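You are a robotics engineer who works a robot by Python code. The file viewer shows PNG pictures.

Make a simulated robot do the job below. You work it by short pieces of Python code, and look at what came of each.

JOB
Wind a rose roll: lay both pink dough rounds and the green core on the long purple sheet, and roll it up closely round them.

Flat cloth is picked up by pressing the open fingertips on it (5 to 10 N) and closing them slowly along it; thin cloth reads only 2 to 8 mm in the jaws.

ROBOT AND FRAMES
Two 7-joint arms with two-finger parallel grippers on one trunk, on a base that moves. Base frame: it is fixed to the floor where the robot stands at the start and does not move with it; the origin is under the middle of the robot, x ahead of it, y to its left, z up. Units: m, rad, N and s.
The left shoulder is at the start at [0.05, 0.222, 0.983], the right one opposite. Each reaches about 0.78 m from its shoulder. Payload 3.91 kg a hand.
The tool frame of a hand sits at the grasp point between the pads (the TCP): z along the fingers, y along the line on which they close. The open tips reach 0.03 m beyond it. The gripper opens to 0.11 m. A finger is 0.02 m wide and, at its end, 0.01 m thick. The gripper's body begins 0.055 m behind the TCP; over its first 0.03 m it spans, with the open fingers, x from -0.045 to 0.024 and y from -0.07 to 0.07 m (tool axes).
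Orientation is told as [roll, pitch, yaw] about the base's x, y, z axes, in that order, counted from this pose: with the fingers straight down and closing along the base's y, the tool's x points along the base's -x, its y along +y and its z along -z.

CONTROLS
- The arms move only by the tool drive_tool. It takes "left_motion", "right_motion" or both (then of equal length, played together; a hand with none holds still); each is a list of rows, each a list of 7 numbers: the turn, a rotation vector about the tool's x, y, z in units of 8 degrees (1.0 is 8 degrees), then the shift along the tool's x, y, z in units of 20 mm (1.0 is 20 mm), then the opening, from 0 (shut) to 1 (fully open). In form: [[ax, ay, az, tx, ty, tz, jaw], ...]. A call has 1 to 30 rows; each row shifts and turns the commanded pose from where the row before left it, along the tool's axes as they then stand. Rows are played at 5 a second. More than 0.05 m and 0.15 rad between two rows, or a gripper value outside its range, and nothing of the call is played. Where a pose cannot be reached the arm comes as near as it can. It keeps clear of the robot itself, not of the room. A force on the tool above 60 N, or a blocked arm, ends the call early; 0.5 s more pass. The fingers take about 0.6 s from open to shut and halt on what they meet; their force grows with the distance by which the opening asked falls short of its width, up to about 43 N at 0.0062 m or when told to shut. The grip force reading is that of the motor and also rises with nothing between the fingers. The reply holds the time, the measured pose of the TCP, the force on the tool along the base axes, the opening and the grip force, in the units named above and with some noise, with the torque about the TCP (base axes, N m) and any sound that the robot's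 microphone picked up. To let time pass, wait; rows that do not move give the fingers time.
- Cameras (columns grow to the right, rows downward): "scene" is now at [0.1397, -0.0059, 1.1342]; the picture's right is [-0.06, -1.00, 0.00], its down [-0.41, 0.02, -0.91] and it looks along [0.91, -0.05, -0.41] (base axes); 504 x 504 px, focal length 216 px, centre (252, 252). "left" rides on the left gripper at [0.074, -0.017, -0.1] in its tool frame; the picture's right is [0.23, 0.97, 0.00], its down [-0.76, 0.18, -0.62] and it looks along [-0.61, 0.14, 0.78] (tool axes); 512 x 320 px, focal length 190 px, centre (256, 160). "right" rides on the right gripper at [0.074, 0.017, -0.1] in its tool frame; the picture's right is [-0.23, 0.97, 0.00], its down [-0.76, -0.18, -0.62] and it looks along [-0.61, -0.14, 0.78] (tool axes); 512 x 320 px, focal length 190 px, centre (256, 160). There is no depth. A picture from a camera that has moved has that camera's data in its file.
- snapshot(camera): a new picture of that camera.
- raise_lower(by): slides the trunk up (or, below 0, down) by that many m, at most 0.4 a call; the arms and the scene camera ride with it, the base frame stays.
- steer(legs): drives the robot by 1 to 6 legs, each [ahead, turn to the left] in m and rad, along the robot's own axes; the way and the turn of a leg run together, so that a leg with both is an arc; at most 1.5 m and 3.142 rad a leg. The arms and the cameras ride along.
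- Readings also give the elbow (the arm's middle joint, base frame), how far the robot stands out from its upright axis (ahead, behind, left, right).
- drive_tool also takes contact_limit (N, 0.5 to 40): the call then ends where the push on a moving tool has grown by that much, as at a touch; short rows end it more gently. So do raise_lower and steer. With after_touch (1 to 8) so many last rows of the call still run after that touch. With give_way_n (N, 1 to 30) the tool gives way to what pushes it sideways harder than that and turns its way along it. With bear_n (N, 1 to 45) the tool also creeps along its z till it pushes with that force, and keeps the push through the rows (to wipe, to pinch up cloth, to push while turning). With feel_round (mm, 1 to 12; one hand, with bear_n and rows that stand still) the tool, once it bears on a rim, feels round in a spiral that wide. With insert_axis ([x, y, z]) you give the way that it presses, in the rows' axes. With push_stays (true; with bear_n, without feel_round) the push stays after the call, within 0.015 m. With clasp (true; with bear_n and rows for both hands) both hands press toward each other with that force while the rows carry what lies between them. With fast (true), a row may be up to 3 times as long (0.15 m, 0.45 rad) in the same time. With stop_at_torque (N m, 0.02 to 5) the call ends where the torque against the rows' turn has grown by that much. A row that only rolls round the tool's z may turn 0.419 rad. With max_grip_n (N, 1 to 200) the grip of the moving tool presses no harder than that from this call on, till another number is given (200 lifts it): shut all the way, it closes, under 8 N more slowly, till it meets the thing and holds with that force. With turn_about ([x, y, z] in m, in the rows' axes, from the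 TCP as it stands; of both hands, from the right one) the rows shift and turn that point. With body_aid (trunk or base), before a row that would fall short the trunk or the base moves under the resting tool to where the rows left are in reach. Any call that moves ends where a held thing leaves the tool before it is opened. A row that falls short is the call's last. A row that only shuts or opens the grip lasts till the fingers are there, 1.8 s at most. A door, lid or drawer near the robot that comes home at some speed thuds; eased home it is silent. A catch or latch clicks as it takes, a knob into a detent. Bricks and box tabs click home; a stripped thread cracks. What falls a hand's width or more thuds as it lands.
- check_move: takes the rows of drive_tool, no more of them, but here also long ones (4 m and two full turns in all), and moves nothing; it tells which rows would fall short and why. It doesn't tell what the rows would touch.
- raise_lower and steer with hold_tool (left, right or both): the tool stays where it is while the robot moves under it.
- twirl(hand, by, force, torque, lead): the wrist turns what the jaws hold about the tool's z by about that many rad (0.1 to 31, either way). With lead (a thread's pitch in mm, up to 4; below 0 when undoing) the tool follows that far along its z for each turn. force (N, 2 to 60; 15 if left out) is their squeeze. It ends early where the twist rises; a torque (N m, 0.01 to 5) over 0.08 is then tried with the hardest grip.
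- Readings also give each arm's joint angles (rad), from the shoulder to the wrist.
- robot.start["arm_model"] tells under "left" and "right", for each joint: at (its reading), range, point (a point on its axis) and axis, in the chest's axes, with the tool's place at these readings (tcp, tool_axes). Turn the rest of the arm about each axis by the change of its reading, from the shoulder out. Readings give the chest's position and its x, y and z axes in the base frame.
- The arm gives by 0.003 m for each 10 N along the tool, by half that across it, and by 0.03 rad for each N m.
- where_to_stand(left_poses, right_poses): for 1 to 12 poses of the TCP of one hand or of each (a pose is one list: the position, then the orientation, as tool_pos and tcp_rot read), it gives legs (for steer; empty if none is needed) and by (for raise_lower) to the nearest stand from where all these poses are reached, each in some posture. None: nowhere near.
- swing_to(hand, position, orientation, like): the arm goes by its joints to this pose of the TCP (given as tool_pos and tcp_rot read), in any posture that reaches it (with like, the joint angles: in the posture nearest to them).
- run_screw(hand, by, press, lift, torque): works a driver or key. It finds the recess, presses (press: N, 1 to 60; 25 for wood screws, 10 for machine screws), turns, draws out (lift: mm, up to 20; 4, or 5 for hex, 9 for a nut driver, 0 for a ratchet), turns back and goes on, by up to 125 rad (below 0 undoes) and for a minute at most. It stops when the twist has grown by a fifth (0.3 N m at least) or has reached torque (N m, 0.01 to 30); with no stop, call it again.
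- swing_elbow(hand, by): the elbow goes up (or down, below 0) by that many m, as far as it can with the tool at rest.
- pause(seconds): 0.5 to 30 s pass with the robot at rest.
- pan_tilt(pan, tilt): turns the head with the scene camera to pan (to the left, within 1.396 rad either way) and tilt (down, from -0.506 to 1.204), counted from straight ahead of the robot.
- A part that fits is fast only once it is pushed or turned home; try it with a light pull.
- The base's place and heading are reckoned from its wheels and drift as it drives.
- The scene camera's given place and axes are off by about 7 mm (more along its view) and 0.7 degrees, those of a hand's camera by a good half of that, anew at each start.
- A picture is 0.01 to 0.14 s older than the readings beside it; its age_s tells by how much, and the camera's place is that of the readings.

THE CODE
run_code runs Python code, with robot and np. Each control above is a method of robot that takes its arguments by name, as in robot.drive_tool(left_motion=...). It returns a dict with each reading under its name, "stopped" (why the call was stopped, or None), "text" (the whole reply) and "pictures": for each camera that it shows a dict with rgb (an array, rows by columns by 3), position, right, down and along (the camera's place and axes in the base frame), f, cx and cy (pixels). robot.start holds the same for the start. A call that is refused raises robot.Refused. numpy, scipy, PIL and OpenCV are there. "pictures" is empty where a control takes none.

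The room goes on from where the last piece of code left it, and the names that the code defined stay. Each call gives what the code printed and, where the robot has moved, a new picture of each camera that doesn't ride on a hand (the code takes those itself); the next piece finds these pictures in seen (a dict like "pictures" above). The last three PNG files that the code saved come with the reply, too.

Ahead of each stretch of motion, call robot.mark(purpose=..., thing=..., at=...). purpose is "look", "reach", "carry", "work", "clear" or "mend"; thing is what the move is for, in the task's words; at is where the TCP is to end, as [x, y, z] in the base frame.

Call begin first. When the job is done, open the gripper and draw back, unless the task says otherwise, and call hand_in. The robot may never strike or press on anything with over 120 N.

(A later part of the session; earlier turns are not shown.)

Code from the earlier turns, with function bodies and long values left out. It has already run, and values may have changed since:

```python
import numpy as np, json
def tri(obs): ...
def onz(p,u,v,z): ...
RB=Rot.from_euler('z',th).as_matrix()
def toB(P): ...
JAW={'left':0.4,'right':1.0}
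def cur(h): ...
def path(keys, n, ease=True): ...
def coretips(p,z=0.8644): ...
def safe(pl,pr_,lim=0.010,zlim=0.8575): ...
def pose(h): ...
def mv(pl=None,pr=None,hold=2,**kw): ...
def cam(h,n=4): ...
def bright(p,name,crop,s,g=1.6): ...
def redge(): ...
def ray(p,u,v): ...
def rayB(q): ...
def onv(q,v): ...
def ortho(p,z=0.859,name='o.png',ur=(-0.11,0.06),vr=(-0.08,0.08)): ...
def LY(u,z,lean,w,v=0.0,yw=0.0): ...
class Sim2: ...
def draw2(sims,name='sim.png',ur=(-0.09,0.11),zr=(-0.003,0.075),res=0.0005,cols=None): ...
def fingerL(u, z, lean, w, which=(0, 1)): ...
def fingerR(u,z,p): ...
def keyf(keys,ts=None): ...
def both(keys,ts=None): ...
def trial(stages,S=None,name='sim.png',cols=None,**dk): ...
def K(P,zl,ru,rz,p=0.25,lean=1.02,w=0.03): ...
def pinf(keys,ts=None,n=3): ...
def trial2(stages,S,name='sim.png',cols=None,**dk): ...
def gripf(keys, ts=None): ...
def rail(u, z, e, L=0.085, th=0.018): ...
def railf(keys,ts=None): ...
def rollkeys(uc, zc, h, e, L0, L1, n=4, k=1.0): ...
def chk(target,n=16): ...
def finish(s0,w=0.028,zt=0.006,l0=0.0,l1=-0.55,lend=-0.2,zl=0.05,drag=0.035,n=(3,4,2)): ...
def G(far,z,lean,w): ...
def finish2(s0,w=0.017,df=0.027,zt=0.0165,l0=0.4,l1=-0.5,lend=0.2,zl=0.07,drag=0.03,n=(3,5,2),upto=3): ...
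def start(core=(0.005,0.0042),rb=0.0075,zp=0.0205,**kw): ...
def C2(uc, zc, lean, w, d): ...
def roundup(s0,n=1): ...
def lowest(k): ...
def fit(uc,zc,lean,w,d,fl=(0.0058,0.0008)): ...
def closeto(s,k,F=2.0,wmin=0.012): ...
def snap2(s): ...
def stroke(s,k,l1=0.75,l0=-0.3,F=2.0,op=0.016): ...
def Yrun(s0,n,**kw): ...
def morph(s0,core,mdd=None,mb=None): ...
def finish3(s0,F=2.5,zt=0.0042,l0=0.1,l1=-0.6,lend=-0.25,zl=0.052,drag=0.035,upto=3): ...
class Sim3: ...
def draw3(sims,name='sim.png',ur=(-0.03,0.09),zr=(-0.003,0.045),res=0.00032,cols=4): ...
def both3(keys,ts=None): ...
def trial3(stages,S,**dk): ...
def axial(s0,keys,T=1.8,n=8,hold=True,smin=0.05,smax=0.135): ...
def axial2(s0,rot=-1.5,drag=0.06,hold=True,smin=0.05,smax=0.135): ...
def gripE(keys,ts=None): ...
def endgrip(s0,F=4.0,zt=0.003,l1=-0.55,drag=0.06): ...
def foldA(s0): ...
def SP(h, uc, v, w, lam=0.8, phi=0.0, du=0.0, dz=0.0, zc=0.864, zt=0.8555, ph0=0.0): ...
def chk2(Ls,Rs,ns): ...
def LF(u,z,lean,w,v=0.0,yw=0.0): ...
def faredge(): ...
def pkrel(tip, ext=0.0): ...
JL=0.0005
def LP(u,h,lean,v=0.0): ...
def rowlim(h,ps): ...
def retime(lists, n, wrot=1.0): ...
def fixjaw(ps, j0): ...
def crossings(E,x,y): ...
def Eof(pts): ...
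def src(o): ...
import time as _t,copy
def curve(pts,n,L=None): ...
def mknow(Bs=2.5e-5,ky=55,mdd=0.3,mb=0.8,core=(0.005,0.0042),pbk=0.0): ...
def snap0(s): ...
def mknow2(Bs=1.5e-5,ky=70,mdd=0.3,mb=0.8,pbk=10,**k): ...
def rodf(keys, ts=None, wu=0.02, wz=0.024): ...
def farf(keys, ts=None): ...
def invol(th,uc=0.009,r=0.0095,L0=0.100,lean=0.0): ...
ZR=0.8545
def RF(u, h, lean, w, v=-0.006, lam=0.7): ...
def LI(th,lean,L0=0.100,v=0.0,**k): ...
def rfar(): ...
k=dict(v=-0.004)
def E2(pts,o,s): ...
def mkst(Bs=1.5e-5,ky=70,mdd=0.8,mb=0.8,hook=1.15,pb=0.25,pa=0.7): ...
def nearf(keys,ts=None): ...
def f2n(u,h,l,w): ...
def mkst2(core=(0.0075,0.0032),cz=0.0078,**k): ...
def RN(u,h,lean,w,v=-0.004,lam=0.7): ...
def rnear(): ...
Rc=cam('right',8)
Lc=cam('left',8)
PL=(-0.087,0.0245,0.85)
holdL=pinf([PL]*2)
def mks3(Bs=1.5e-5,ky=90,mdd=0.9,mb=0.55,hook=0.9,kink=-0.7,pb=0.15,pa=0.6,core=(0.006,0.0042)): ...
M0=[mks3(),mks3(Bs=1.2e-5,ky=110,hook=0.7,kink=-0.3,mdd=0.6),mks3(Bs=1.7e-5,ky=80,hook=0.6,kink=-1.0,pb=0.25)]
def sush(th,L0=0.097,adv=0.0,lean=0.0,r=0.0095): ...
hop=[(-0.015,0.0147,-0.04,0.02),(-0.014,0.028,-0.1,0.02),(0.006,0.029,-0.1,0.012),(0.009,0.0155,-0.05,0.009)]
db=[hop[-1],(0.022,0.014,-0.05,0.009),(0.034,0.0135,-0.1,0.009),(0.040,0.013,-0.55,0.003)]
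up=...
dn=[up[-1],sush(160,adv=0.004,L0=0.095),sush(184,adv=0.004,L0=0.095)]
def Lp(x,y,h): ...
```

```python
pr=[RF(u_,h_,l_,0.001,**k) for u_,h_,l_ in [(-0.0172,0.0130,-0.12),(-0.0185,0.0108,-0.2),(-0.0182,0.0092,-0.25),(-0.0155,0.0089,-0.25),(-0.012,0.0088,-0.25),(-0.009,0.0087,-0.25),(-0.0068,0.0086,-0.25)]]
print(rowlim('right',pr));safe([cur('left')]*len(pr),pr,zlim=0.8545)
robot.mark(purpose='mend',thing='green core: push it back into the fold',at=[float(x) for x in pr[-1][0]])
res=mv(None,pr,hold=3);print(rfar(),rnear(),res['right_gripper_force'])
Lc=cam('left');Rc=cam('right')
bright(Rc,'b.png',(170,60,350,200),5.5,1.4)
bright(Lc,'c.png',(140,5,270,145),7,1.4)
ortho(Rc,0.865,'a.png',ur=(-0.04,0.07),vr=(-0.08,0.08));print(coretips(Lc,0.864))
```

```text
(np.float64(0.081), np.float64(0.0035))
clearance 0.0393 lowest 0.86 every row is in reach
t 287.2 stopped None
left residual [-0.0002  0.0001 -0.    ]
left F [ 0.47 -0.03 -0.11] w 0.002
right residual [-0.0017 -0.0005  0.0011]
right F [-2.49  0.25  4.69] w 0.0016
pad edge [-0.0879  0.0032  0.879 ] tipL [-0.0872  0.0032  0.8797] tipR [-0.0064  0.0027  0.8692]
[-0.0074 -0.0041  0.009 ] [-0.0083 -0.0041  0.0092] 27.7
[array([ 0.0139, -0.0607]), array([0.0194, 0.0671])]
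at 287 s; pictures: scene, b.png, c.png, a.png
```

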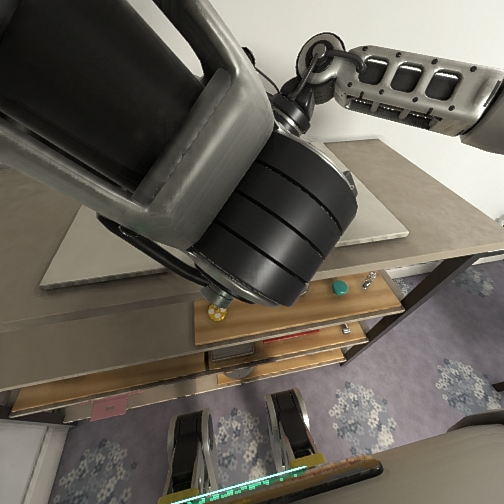

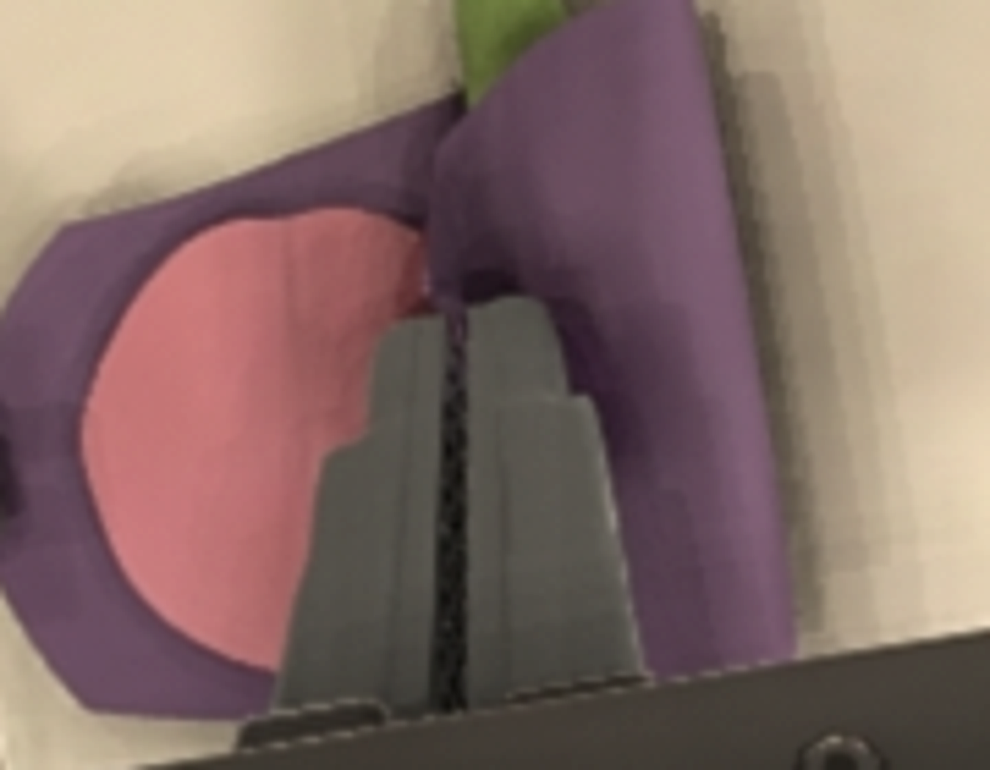

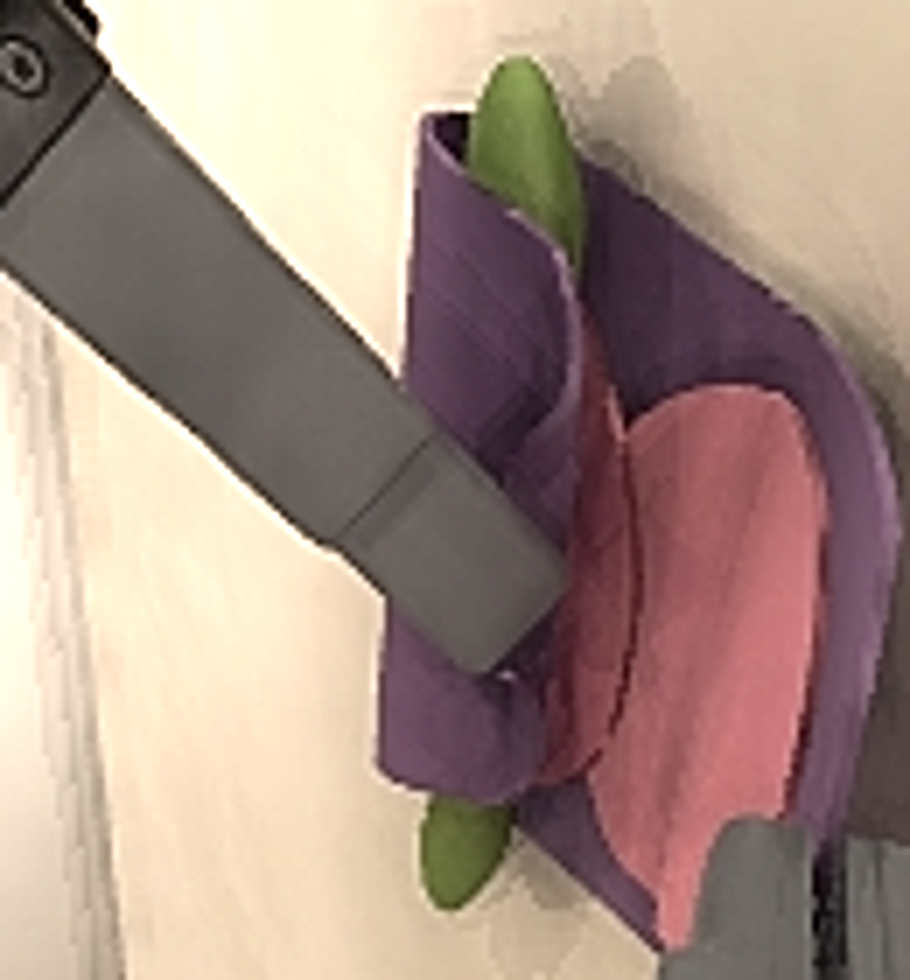

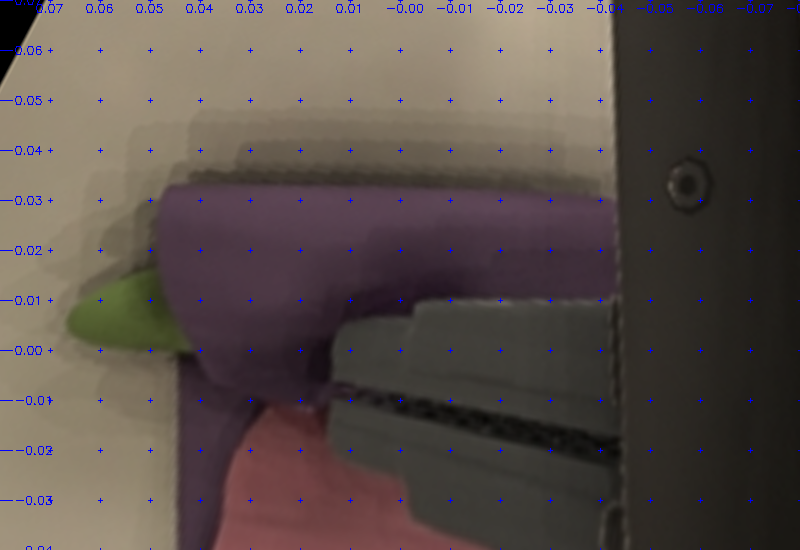

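```python
pr=[RF(u_,h_,l_,w_,**k) for u_,h_,l_,w_ in [(-0.008,0.0105,-0.22,0.001),(-0.011,0.0125,-0.17,0.001),(-0.013,0.0135,-0.13,0.001),(-0.013,0.0135,-0.13,0.001),(-0.013,0.0135,-0.15,0.006),(-0.013,0.0137,-0.2,0.012),(-0.013,0.014,-0.25,0.018)]]
print(rowlim('right',pr));safe([cur('left')]*len(pr),pr,zlim=0.8545)
robot.mark(purpose='mend',thing='purple sheet: let go of the flap and hold it from above',at=[float(x) for x in RF(0.009,0.0155,-0.05,0.009,**k)[0]])
res=mv(None,pr,hold=3);print(rfar(),rnear(),res['right_gripper_force'])
Lc=cam('left');Rc=cam('right')
bright(Rc,'b.png',(170,60,350,200),5.5,1.4)
bright(Lc,'c.png',(140,5,270,145),7,1.4)
ortho(Rc,0.867,'a.png',ur=(-0.04,0.07),vr=(-0.08,0.08));print(coretips(Lc,0.864))
```

```text
(np.float64(0.05), np.float64(0.005))
clearance 0.0405 lowest 0.8622 every row is in reach
t 289.2 stopped None
left residual [ 0.0001  0.     -0.    ]
left F [-0.3  -0.3  -0.16] w 0.002
right residual [ 0.0018 -0.0008 -0.0016]
right F [ 0.   -0.26  0.23] w 0.0185
pad edge [-0.0879  0.0032  0.8789] tipL [-0.0872  0.0032  0.8797] tipR [-0.0197  0.0026  0.8758]
[-0.0124 -0.0043  0.0135] [-0.0298 -0.0042  0.0179] 0.0
[array([ 0.0127, -0.0614]), array([0.0166, 0.0655])]
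at 289 s; pictures: scene, b.png, c.png, a.png
```

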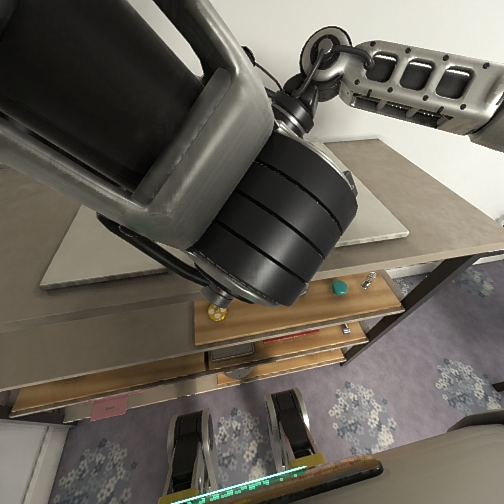

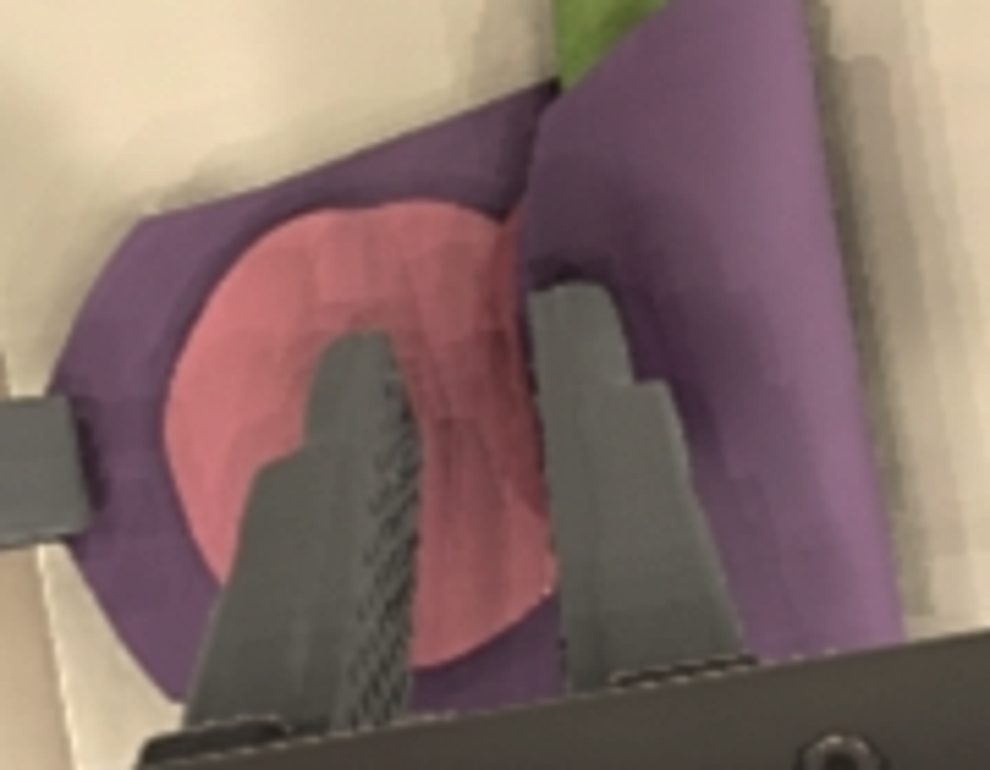

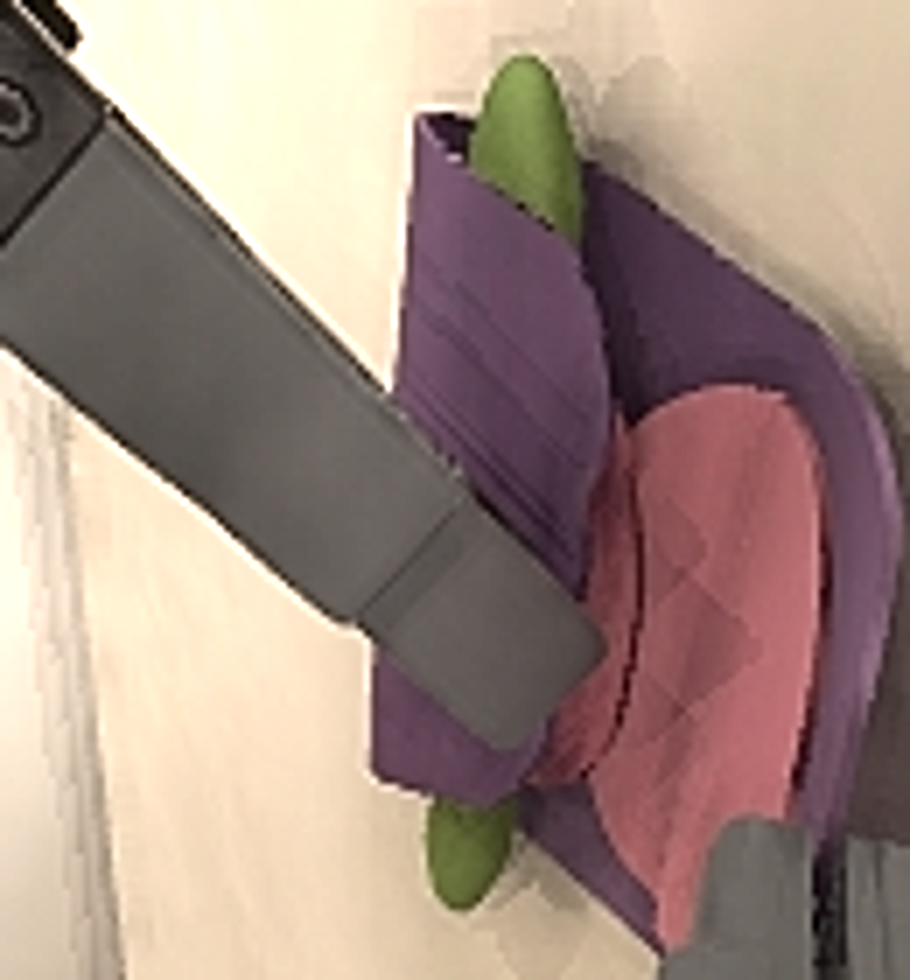

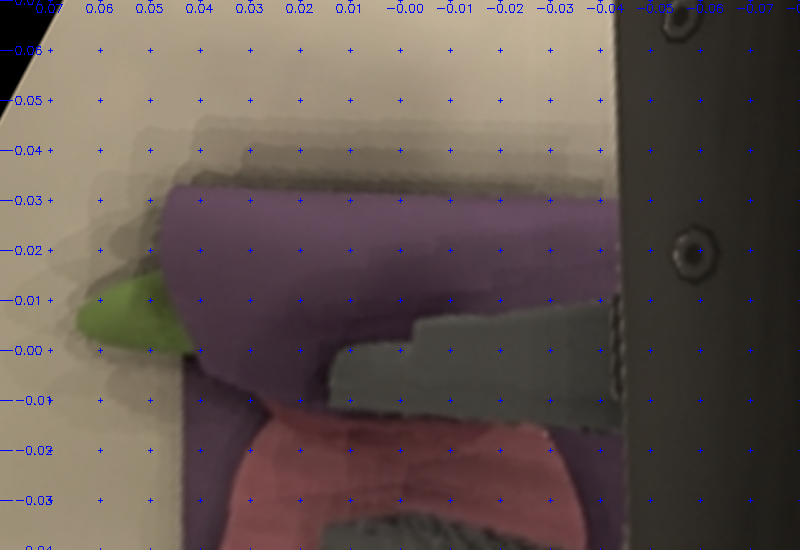

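```python
def Lu(x,y,u):
    o,d=ray(Lc,140+x/7,5+y/7);o=toB(o);d=d@RB;return (o+d*(u-o[0])/d[0]-[0,0,ZR]).round(4).tolist()
for x,y in [(470,170),(530,210),(575,255),(600,330),(608,410),(590,510),(585,580),(545,740),(520,785),(490,803)]:
    print((x,y),[Lu(x,y,u) for u in (-0.005,-0.009,-0.013)])
print('top',[Lu(x,y,0.018) for x,y in [(417,120),(405,280),(393,390),(372,720)]])
bright(Lc,'c.png',(185,10,245,130),9,2.0)
```

```text
(470, 170) [[-0.005, -0.0522, 0.0276], [-0.009, -0.0527, 0.0299], [-0.013, -0.0532, 0.0322]]
(530, 210) [[-0.005, -0.0491, 0.0188], [-0.009, -0.0497, 0.0214], [-0.013, -0.0503, 0.0239]]
(575, 255) [[-0.005, -0.0449, 0.0115], [-0.009, -0.0456, 0.0142], [-0.013, -0.0463, 0.0169]]
(600, 330) [[-0.005, -0.0364, 0.0061], [-0.009, -0.0373, 0.009], [-0.013, -0.0382, 0.0118]]
(608, 410) [[-0.005, -0.0263, 0.0031], [-0.009, -0.0274, 0.006], [-0.013, -0.0285, 0.0089]]
(590, 510) [[-0.005, -0.0123, 0.004], [-0.009, -0.0137, 0.0068], [-0.013, -0.0151, 0.0097]]
(585, 580) [[-0.005, -0.0017, 0.0032], [-0.009, -0.0033, 0.0061], [-0.013, -0.005, 0.009]]
(545, 740) [[-0.005, 0.0248, 0.007], [-0.009, 0.0225, 0.0098], [-0.013, 0.0202, 0.0126]]
(520, 785) [[-0.005, 0.0325, 0.0109], [-0.009, 0.03, 0.0136], [-0.013, 0.0275, 0.0163]]
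(490, 803) [[-0.005, 0.035, 0.0163], [-0.009, 0.0325, 0.0189], [-0.013, 0.03, 0.0215]]
top [[0.018, -0.0538, 0.0223], [0.018, -0.0352, 0.023], [0.018, -0.0209, 0.0242], [0.018, 0.0304, 0.0256]]
at 289 s; pictures: c.png
```

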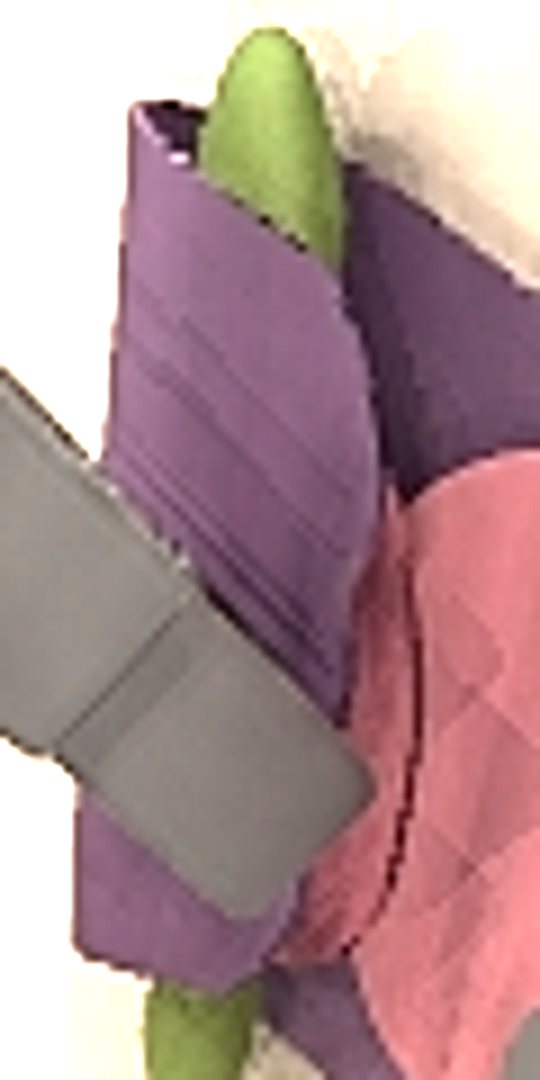

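```python
def mks4(Bs=1.5e-5,ky=90,mdd=0.9,mb=0.55,hook=0.9,kink=-0.2,pb=0.2,pa=0.6,core=(0.0065,0.004)):
    s=Sim2(Bs=Bs,ky=ky,mdd=mdd,mb=mb,core=core)
    Pp=curve([(-0.0915,0.0285),(-0.087,0.0245),(-0.074,0.012),(-0.053,0.003),(-0.03,0.001),(0.0,0.001),(0.012,0.001),(0.021,0.0012),(0.0285,0.0045),(0.031,0.0115),(0.028,0.0188),(0.019,0.022),(0.008,0.019),(-0.002,0.0135),(-0.0115,0.0075)],63)
    Pb=curve([(-0.0725,0.0136),(-0.053,0.005),(-0.03,0.0029),(0.0,0.0029)],26)
    Pa=curve([(-0.020,0.0047),(-0.001,0.0047),(0.009,0.0031),(0.019,0.0031),(0.026,0.0055),(0.0288,0.0115),(0.0262,0.0174),(0.019,0.0199),(0.010,0.0175)],26)
    s.X=np.r_[Pp,Pb,Pa];s.l0=np.linalg.norm(s.X[s.sg+1]-s.X[s.sg],axis=1);th=s.angles();s.th0=th
    b=s.bn;l=s.l0[0];tp=np.zeros(len(b));d=(62-b)*l;sh=s.id[b]==0
    m=sh&(d>0.019)&(d<0.037);tp[m]=hook/m.sum()
    m=sh&(d>0.006)&(d<0.014);tp[m]=kink/m.sum()
    m=sh&(d>0.038)&(d<0.075);tp[m]=np.maximum(th[m],0)*pb
    m=(s.id[b]==2)&(s.X[b,0]>0.014);tp[m]=th[m]*pa
    s.tp=tp;s.c=np.array([0.0105,0.0048+core[1],0.0]);s.snaps=[]
    s.run(farf([(-0.0124,0.0135,-0.25,0.018)]*2),0.3,0,pin=holdL);return s
M0=[mks4(),mks4(Bs=1.2e-5,ky=110,hook=0.6,kink=-0.1,mdd=0.55)]
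print(M0[0].l0[:62].sum())
kk=dict(uc=0.005,L0=0.098)
up=[PL,invol(35,lean=0.8,**kk),invol(60,lean=0.6,**kk),invol(90,lean=0.4,**kk),invol(115,lean=0.2,**kk),invol(132,lean=0.1,**kk)]
dn=[up[-1],invol(160,**kk),invol(184,**kk)]
hop=[(-0.0124,0.0135,-0.25,0.018),(-0.015,0.028,-0.25,0.018),(0.02,0.030,-0.4,0.008),(0.036,0.017,-0.6,0.002)]
MA=trial2([(farf(hop),0.6,2,holdL),(farf([hop[-1]]*2),1.3,5,pinf(up)),(None,0.6,2,pinf(dn)),(None,0.3,1,None)],M0,cols=5,ur=(-0.04,0.10),zr=(-0.003,0.05),res=0.00047,name='simA.png')
hopB=[(-0.0124,0.0135,-0.25,0.018),(-0.015,0.028,-0.15,0.018),(0.03,0.028,0,0.05),(0.034,0.0075,0,0.052)]
sq=[hopB[-1],(0.032,0.0075,0,0.033)]
rel=[sq[-1],(0.032,0.0075,0,0.040),(0.033,0.014,-0.5,0.042),(0.040,0.021,-0.7,0.02),(0.038,0.019,-0.6,0.002)]
MB=trial2([(farf(hopB),0.6,1,holdL),(farf(sq),0.4,1,holdL),(farf(rel),0.7,2,holdL),(farf([rel[-1]]*2),1.3,4,pinf(up)),(None,0.6,1,pinf(dn)),(None,0.3,1,None)],M0,cols=5,ur=(-0.04,0.10),zr=(-0.003,0.05),res=0.00047,name='simB.png')
```

```text
0.18911062562292755
turns [357, 359] time 29
turns [357, 359] time 35
at 289 s; pictures: simA.png, simB.png
```

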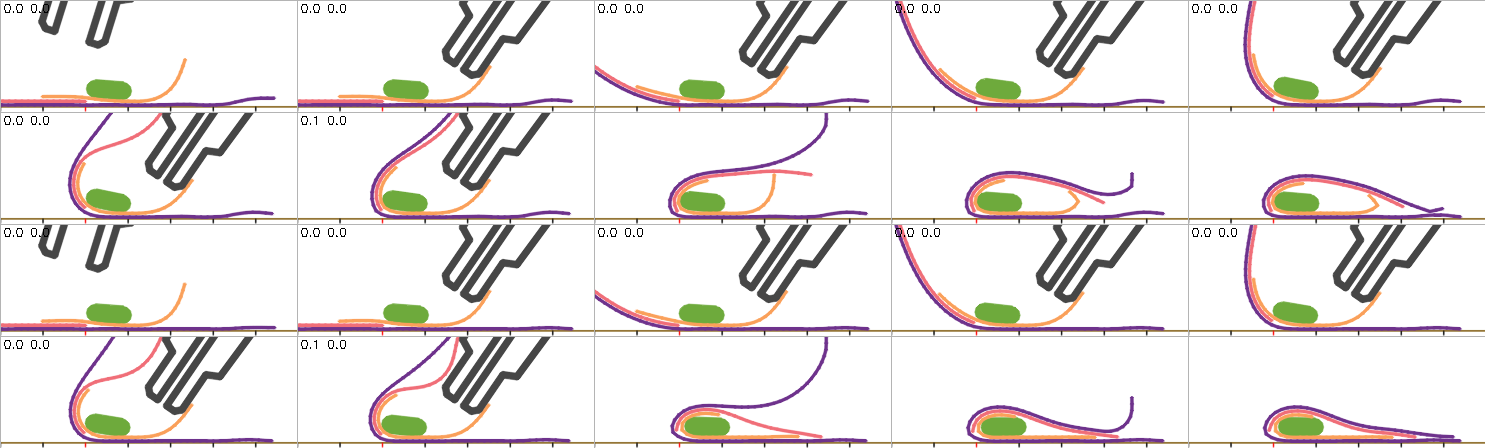

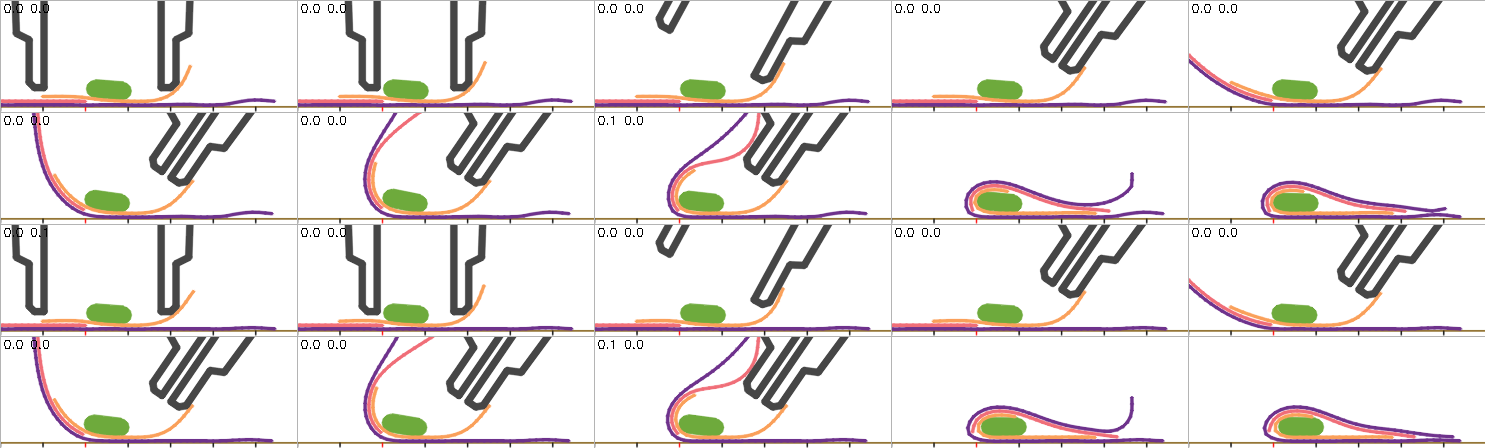

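```python
pr=[RF(-0.0135,0.0155,-0.25,0.018,**k),RF(-0.0145,0.0175,-0.25,0.018,**k)]
res=mv(None,pr,hold=1);print(rfar(),rnear())
L0c=Lc;Lc=cam('left');Rc=cam('right')
bright(Rc,'b.png',(170,60,350,200),5.5,1.4)
bright(Lc,'c.png',(140,5,270,145),7,1.4)
ortho(Rc,0.867,'a.png',ur=(-0.04,0.07),vr=(-0.08,0.08))
```

```text
t 289.9 stopped None
left residual [ 0.  0. -0.]
left F [ 0.88 -0.23  0.2 ] w 0.002
right residual [-0.0002 -0.0008 -0.001 ]
right F [ 1.3  -0.09 -0.3 ] w 0.0185
pad edge [-0.0878  0.0032  0.8789] tipL [-0.0872  0.0032  0.8797] tipR [-0.0218  0.0026  0.8795]
[-0.0146 -0.0043  0.0172] [-0.032  -0.0043  0.0216]
at 290 s; pictures: scene, b.png, c.png, a.png
```

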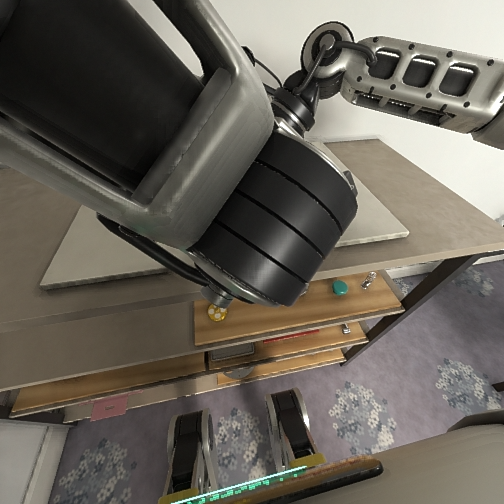

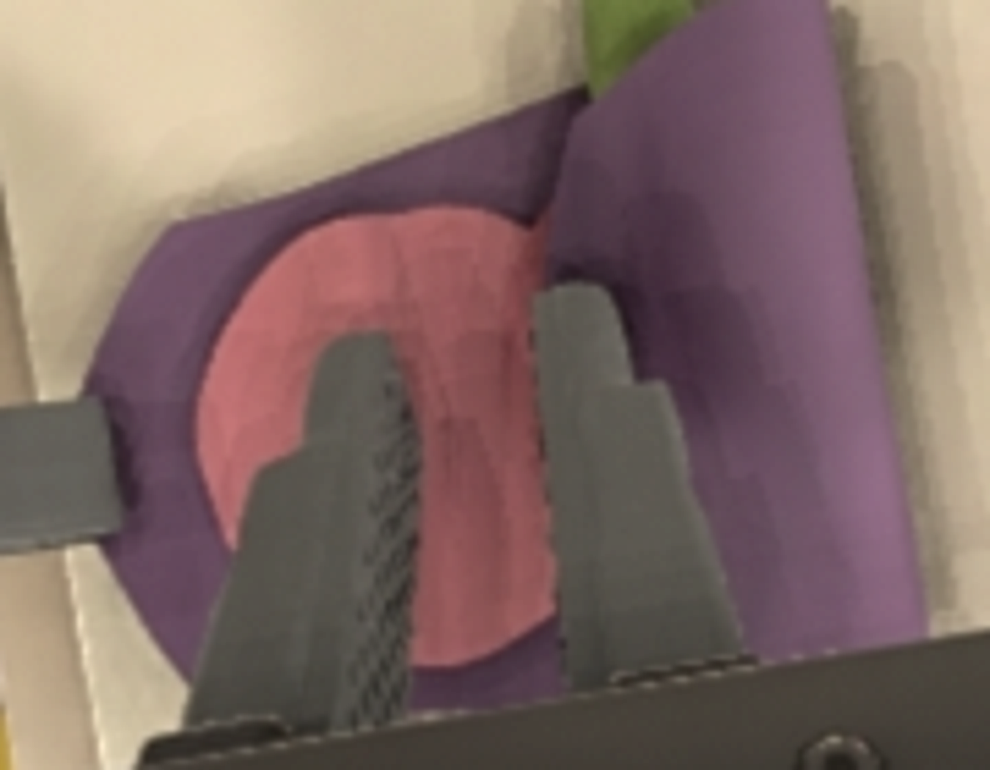

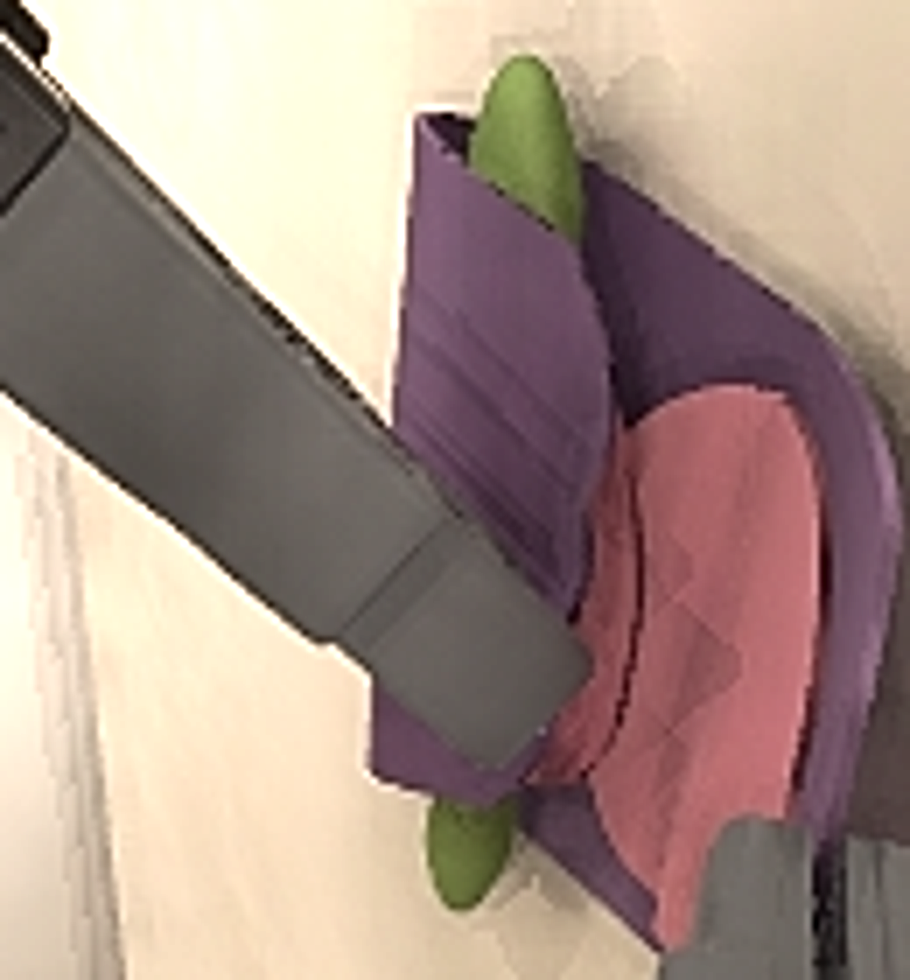

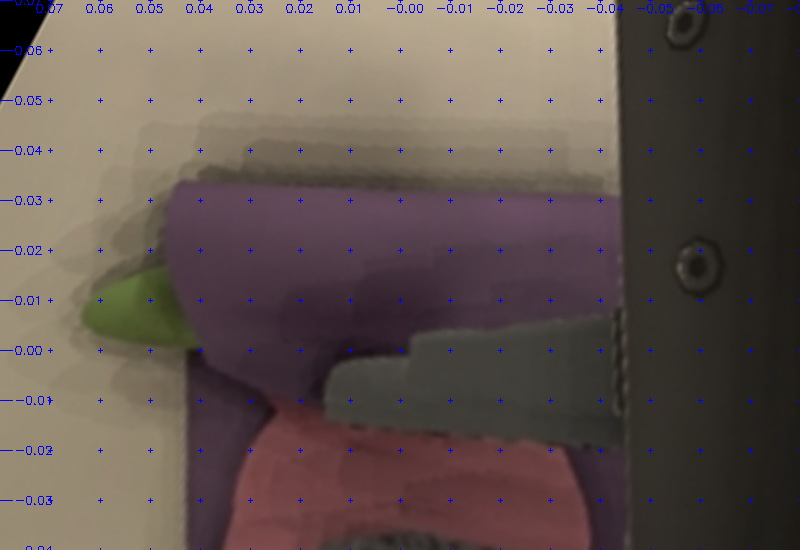

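```python
def free4(**k):
    r0=Sim2.run;Sim2.run=lambda *a,**b:None
    s=mks4(**k);Sim2.run=r0;s.snaps=[];s.run(lambda x:[],0.5,1,pin=holdL);return s
t0=_t.time()
cands=[dict(Bs=1.1e-5,hook=0.9,pb=0.25,pa=0.65),dict(Bs=1.5e-5,hook=1.0,pb=0.42,pa=0.75,ky=70),dict(Bs=0.8e-5,hook=0.7,pb=0.15,pa=0.6,ky=110),dict(Bs=1.2e-5,hook=1.2,pb=0.2,pa=0.7,kink=-0.35),dict(Bs=1.2e-5,hook=0.7,pb=0.35,pa=0.8,ky=80),dict(Bs=1.0e-5,hook=1.0,pb=0.25,pa=0.7,mdd=0.55)]
F4=[free4(**c_) for c_ in cands]
draw2(F4,ur=(-0.04,0.10),zr=(-0.003,0.035),res=0.0003);print(_t.time()-t0)
```

```text
19.752304792404175
at 290 s; pictures: sim.png
```

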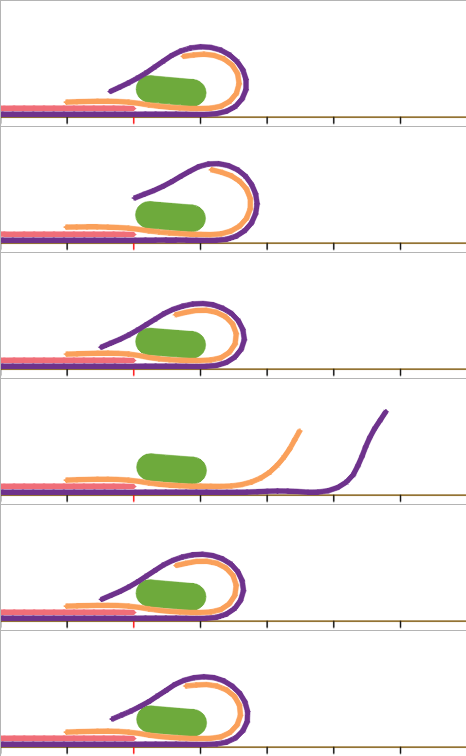

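```python
M0=[F4[2],F4[4],F4[5]]
hop=[(-0.0145,0.0175,-0.25,0.018),(-0.012,0.030,-0.3,0.018),(0.02,0.031,-0.4,0.008),(0.036,0.018,-0.6,0.002)]
MA=trial2([(farf(hop),0.5,1,holdL),(farf([hop[-1]]*2),1.3,6,pinf(up)),(None,0.6,2,pinf(dn)),(None,0.3,1,None)],M0,cols=5,ur=(-0.04,0.10),zr=(-0.003,0.05),res=0.00047,name='simA.png')
```

```text
turns [478, 516, 510] time 59
at 290 s; pictures: simA.png
```

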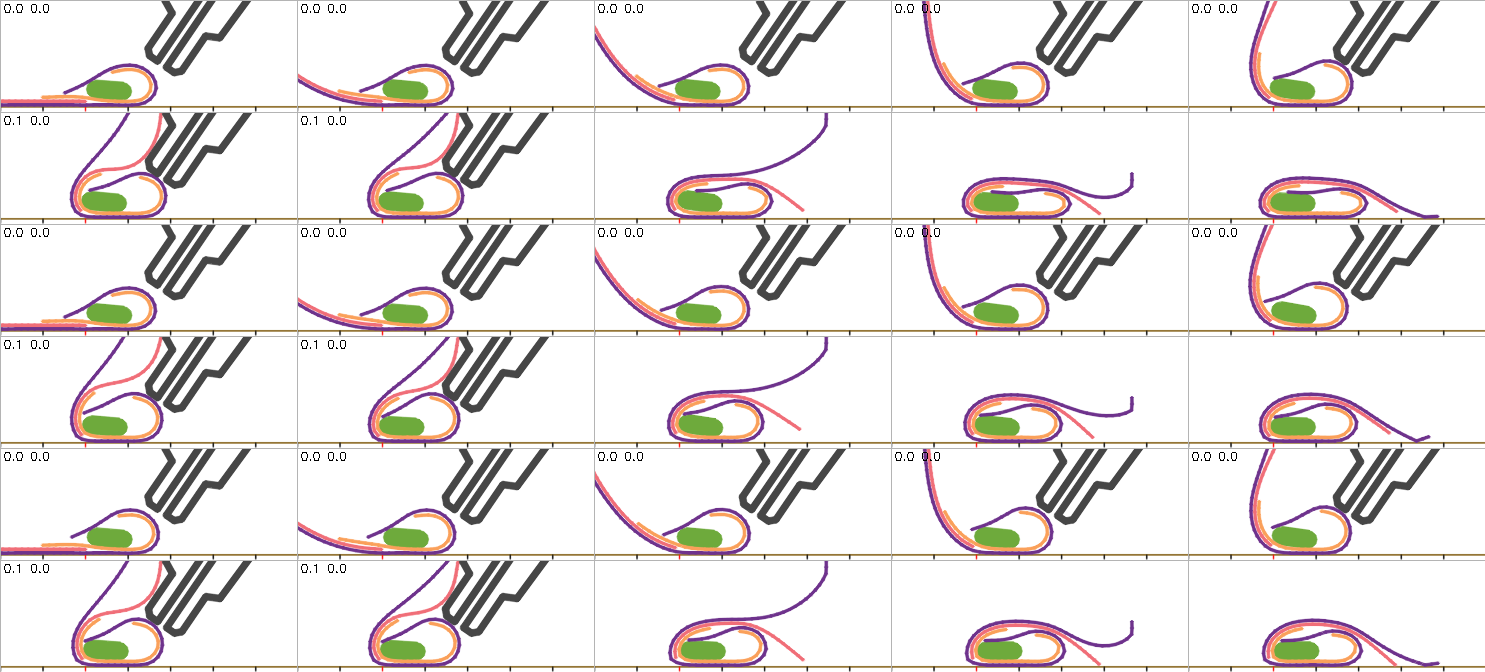

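```python
hopB=[(-0.0145,0.0175,-0.25,0.018),(-0.012,0.030,-0.15,0.018),(0.03,0.028,0,0.05),(0.0345,0.0065,0,0.052)]
sq=[hopB[-1],(0.0335,0.0065,0,0.034)]
rel=[sq[-1],(0.0335,0.0065,0,0.043),(0.035,0.014,-0.5,0.045),(0.042,0.022,-0.7,0.02),(0.040,0.019,-0.6,0.002)]
MB=trial2([(farf(hopB),0.5,0,holdL),(farf(sq),0.4,1,holdL),(farf(rel),0.6,2,holdL),(farf([rel[-1]]*2),1.3,4,pinf(up)),(None,0.6,2,pinf(dn)),(None,0.3,1,None)],M0,cols=5,ur=(-0.04,0.10),zr=(-0.003,0.05),res=0.00047,name='simB.png')
```

```text
turns [385, 509, 540] time 81
at 290 s; pictures: simB.png
```

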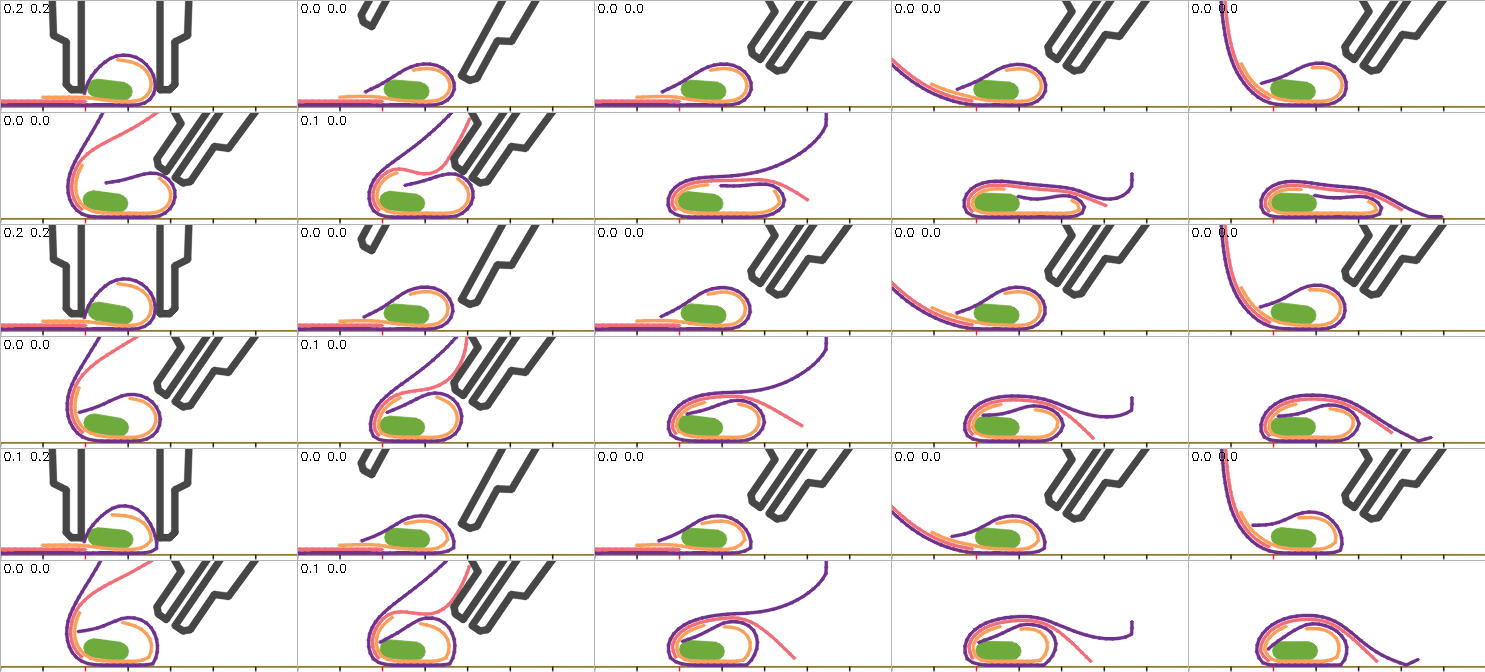

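```python
hop=[(-0.0145,0.0175,-0.25,0.018),(-0.012,0.030,-0.3,0.018),(0.035,0.032,-0.4,0.008),(0.046,0.012,-0.4,0.002),(0.040,0.006,-0.4,0.002)]
kk=dict(uc=0.005,L0=0.099)
up=[PL,invol(35,lean=0.8,**kk),invol(60,lean=0.6,**kk),invol(90,lean=0.4,**kk),invol(115,lean=0.2,**kk),invol(138,lean=0.1,**kk)]
dn=[up[-1],invol(160,**kk),invol(184,**kk)]
MA2=trial2([(farf(hop),0.6,1,holdL),(farf([hop[-1]]*2),1.3,6,pinf(up)),(None,0.6,2,pinf(dn)),(None,0.3,1,None)],M0,cols=5,ur=(-0.04,0.10),zr=(-0.003,0.05),res=0.00047,name='simA.png')
```

```text
turns [513, 513, 522] time 60
at 290 s; pictures: simA.png
```

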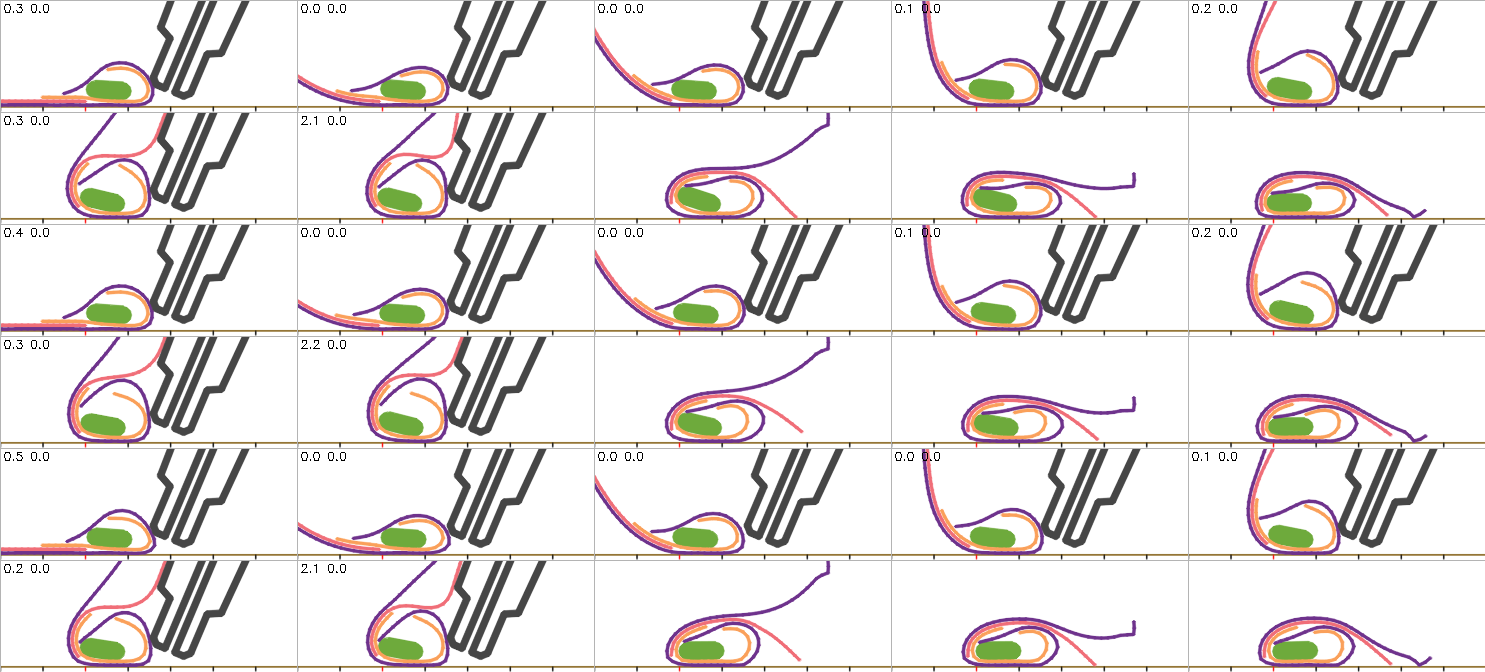

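```python
kb=dict(v=-0.010,lam=0.88)
BS=RF(0.0455,0.0062,-0.3,0.004,**kb)
pr=path([cur('right'),RF(-0.011,0.030,-0.27,0.018,v=-0.005,lam=0.73),RF(0.022,0.035,-0.3,0.010,v=-0.008,lam=0.8),RF(0.049,0.027,-0.3,0.004,**kb),RF(0.050,0.012,-0.3,0.004,**kb),BS],12)
pr=fixjaw(pr,JAW['right'])
kk=dict(uc=0.005,L0=0.097,r=0.0105)
a=cur('left');a=(a[0],a[1],JL/0.11)
pl=[a]*10+path([a,LI(32,0.75,v=0.002,**kk),LI(52,0.6,v=0.001,**kk),LI(72,0.45,v=0.0,**kk)],10)
pr+=[BS]*8
print(rowlim('left',pl),rowlim('right',pr),[round(p[2]*0.11,4) for p in pr]);safe(pl,pr,zlim=0.8545)
robot.mark(purpose='work',thing='purple sheet',at=[float(x) for x in pl[-1][0]])
res=mv(pl,pr,hold=2);print(rfar(),rnear())
Lc=cam('left');Rc=cam('right')
bright(Rc,'b.png',(150,40,350,200),5,1.4)
bright(Lc,'c.png',(160,5,320,155),6,1.3)
```

```text
(np.float64(0.056), np.float64(0.013)) (np.float64(0.033), np.float64(0.0125)) [0.018, 0.018, 0.018, 0.018, 0.0128, 0.0128, 0.0075, 0.0075, 0.004, 0.004, 0.004, 0.004, 0.004, 0.004, 0.004, 0.004, 0.004, 0.004, 0.004, 0.004]
clearance 0.0394 lowest 0.857 every row is in reach
t 294.4 stopped None
left residual [ 0.0007 -0.0011 -0.0004]
left F [ 0.38 -0.43 -0.03] w 0.002
right residual [ 0.0001  0.0007 -0.0011]
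right F [ 0.32 -0.24  0.31] w 0.0035
pad edge [-0.0315 -0.0003  0.9429] tipL [-0.0306 -0.0003  0.9433] tipR [ 0.0457 -0.004   0.8676]
[ 0.0455 -0.0098  0.0059] [ 0.0417 -0.0098  0.007 ]
at 294 s; pictures: scene, b.png, c.png
```

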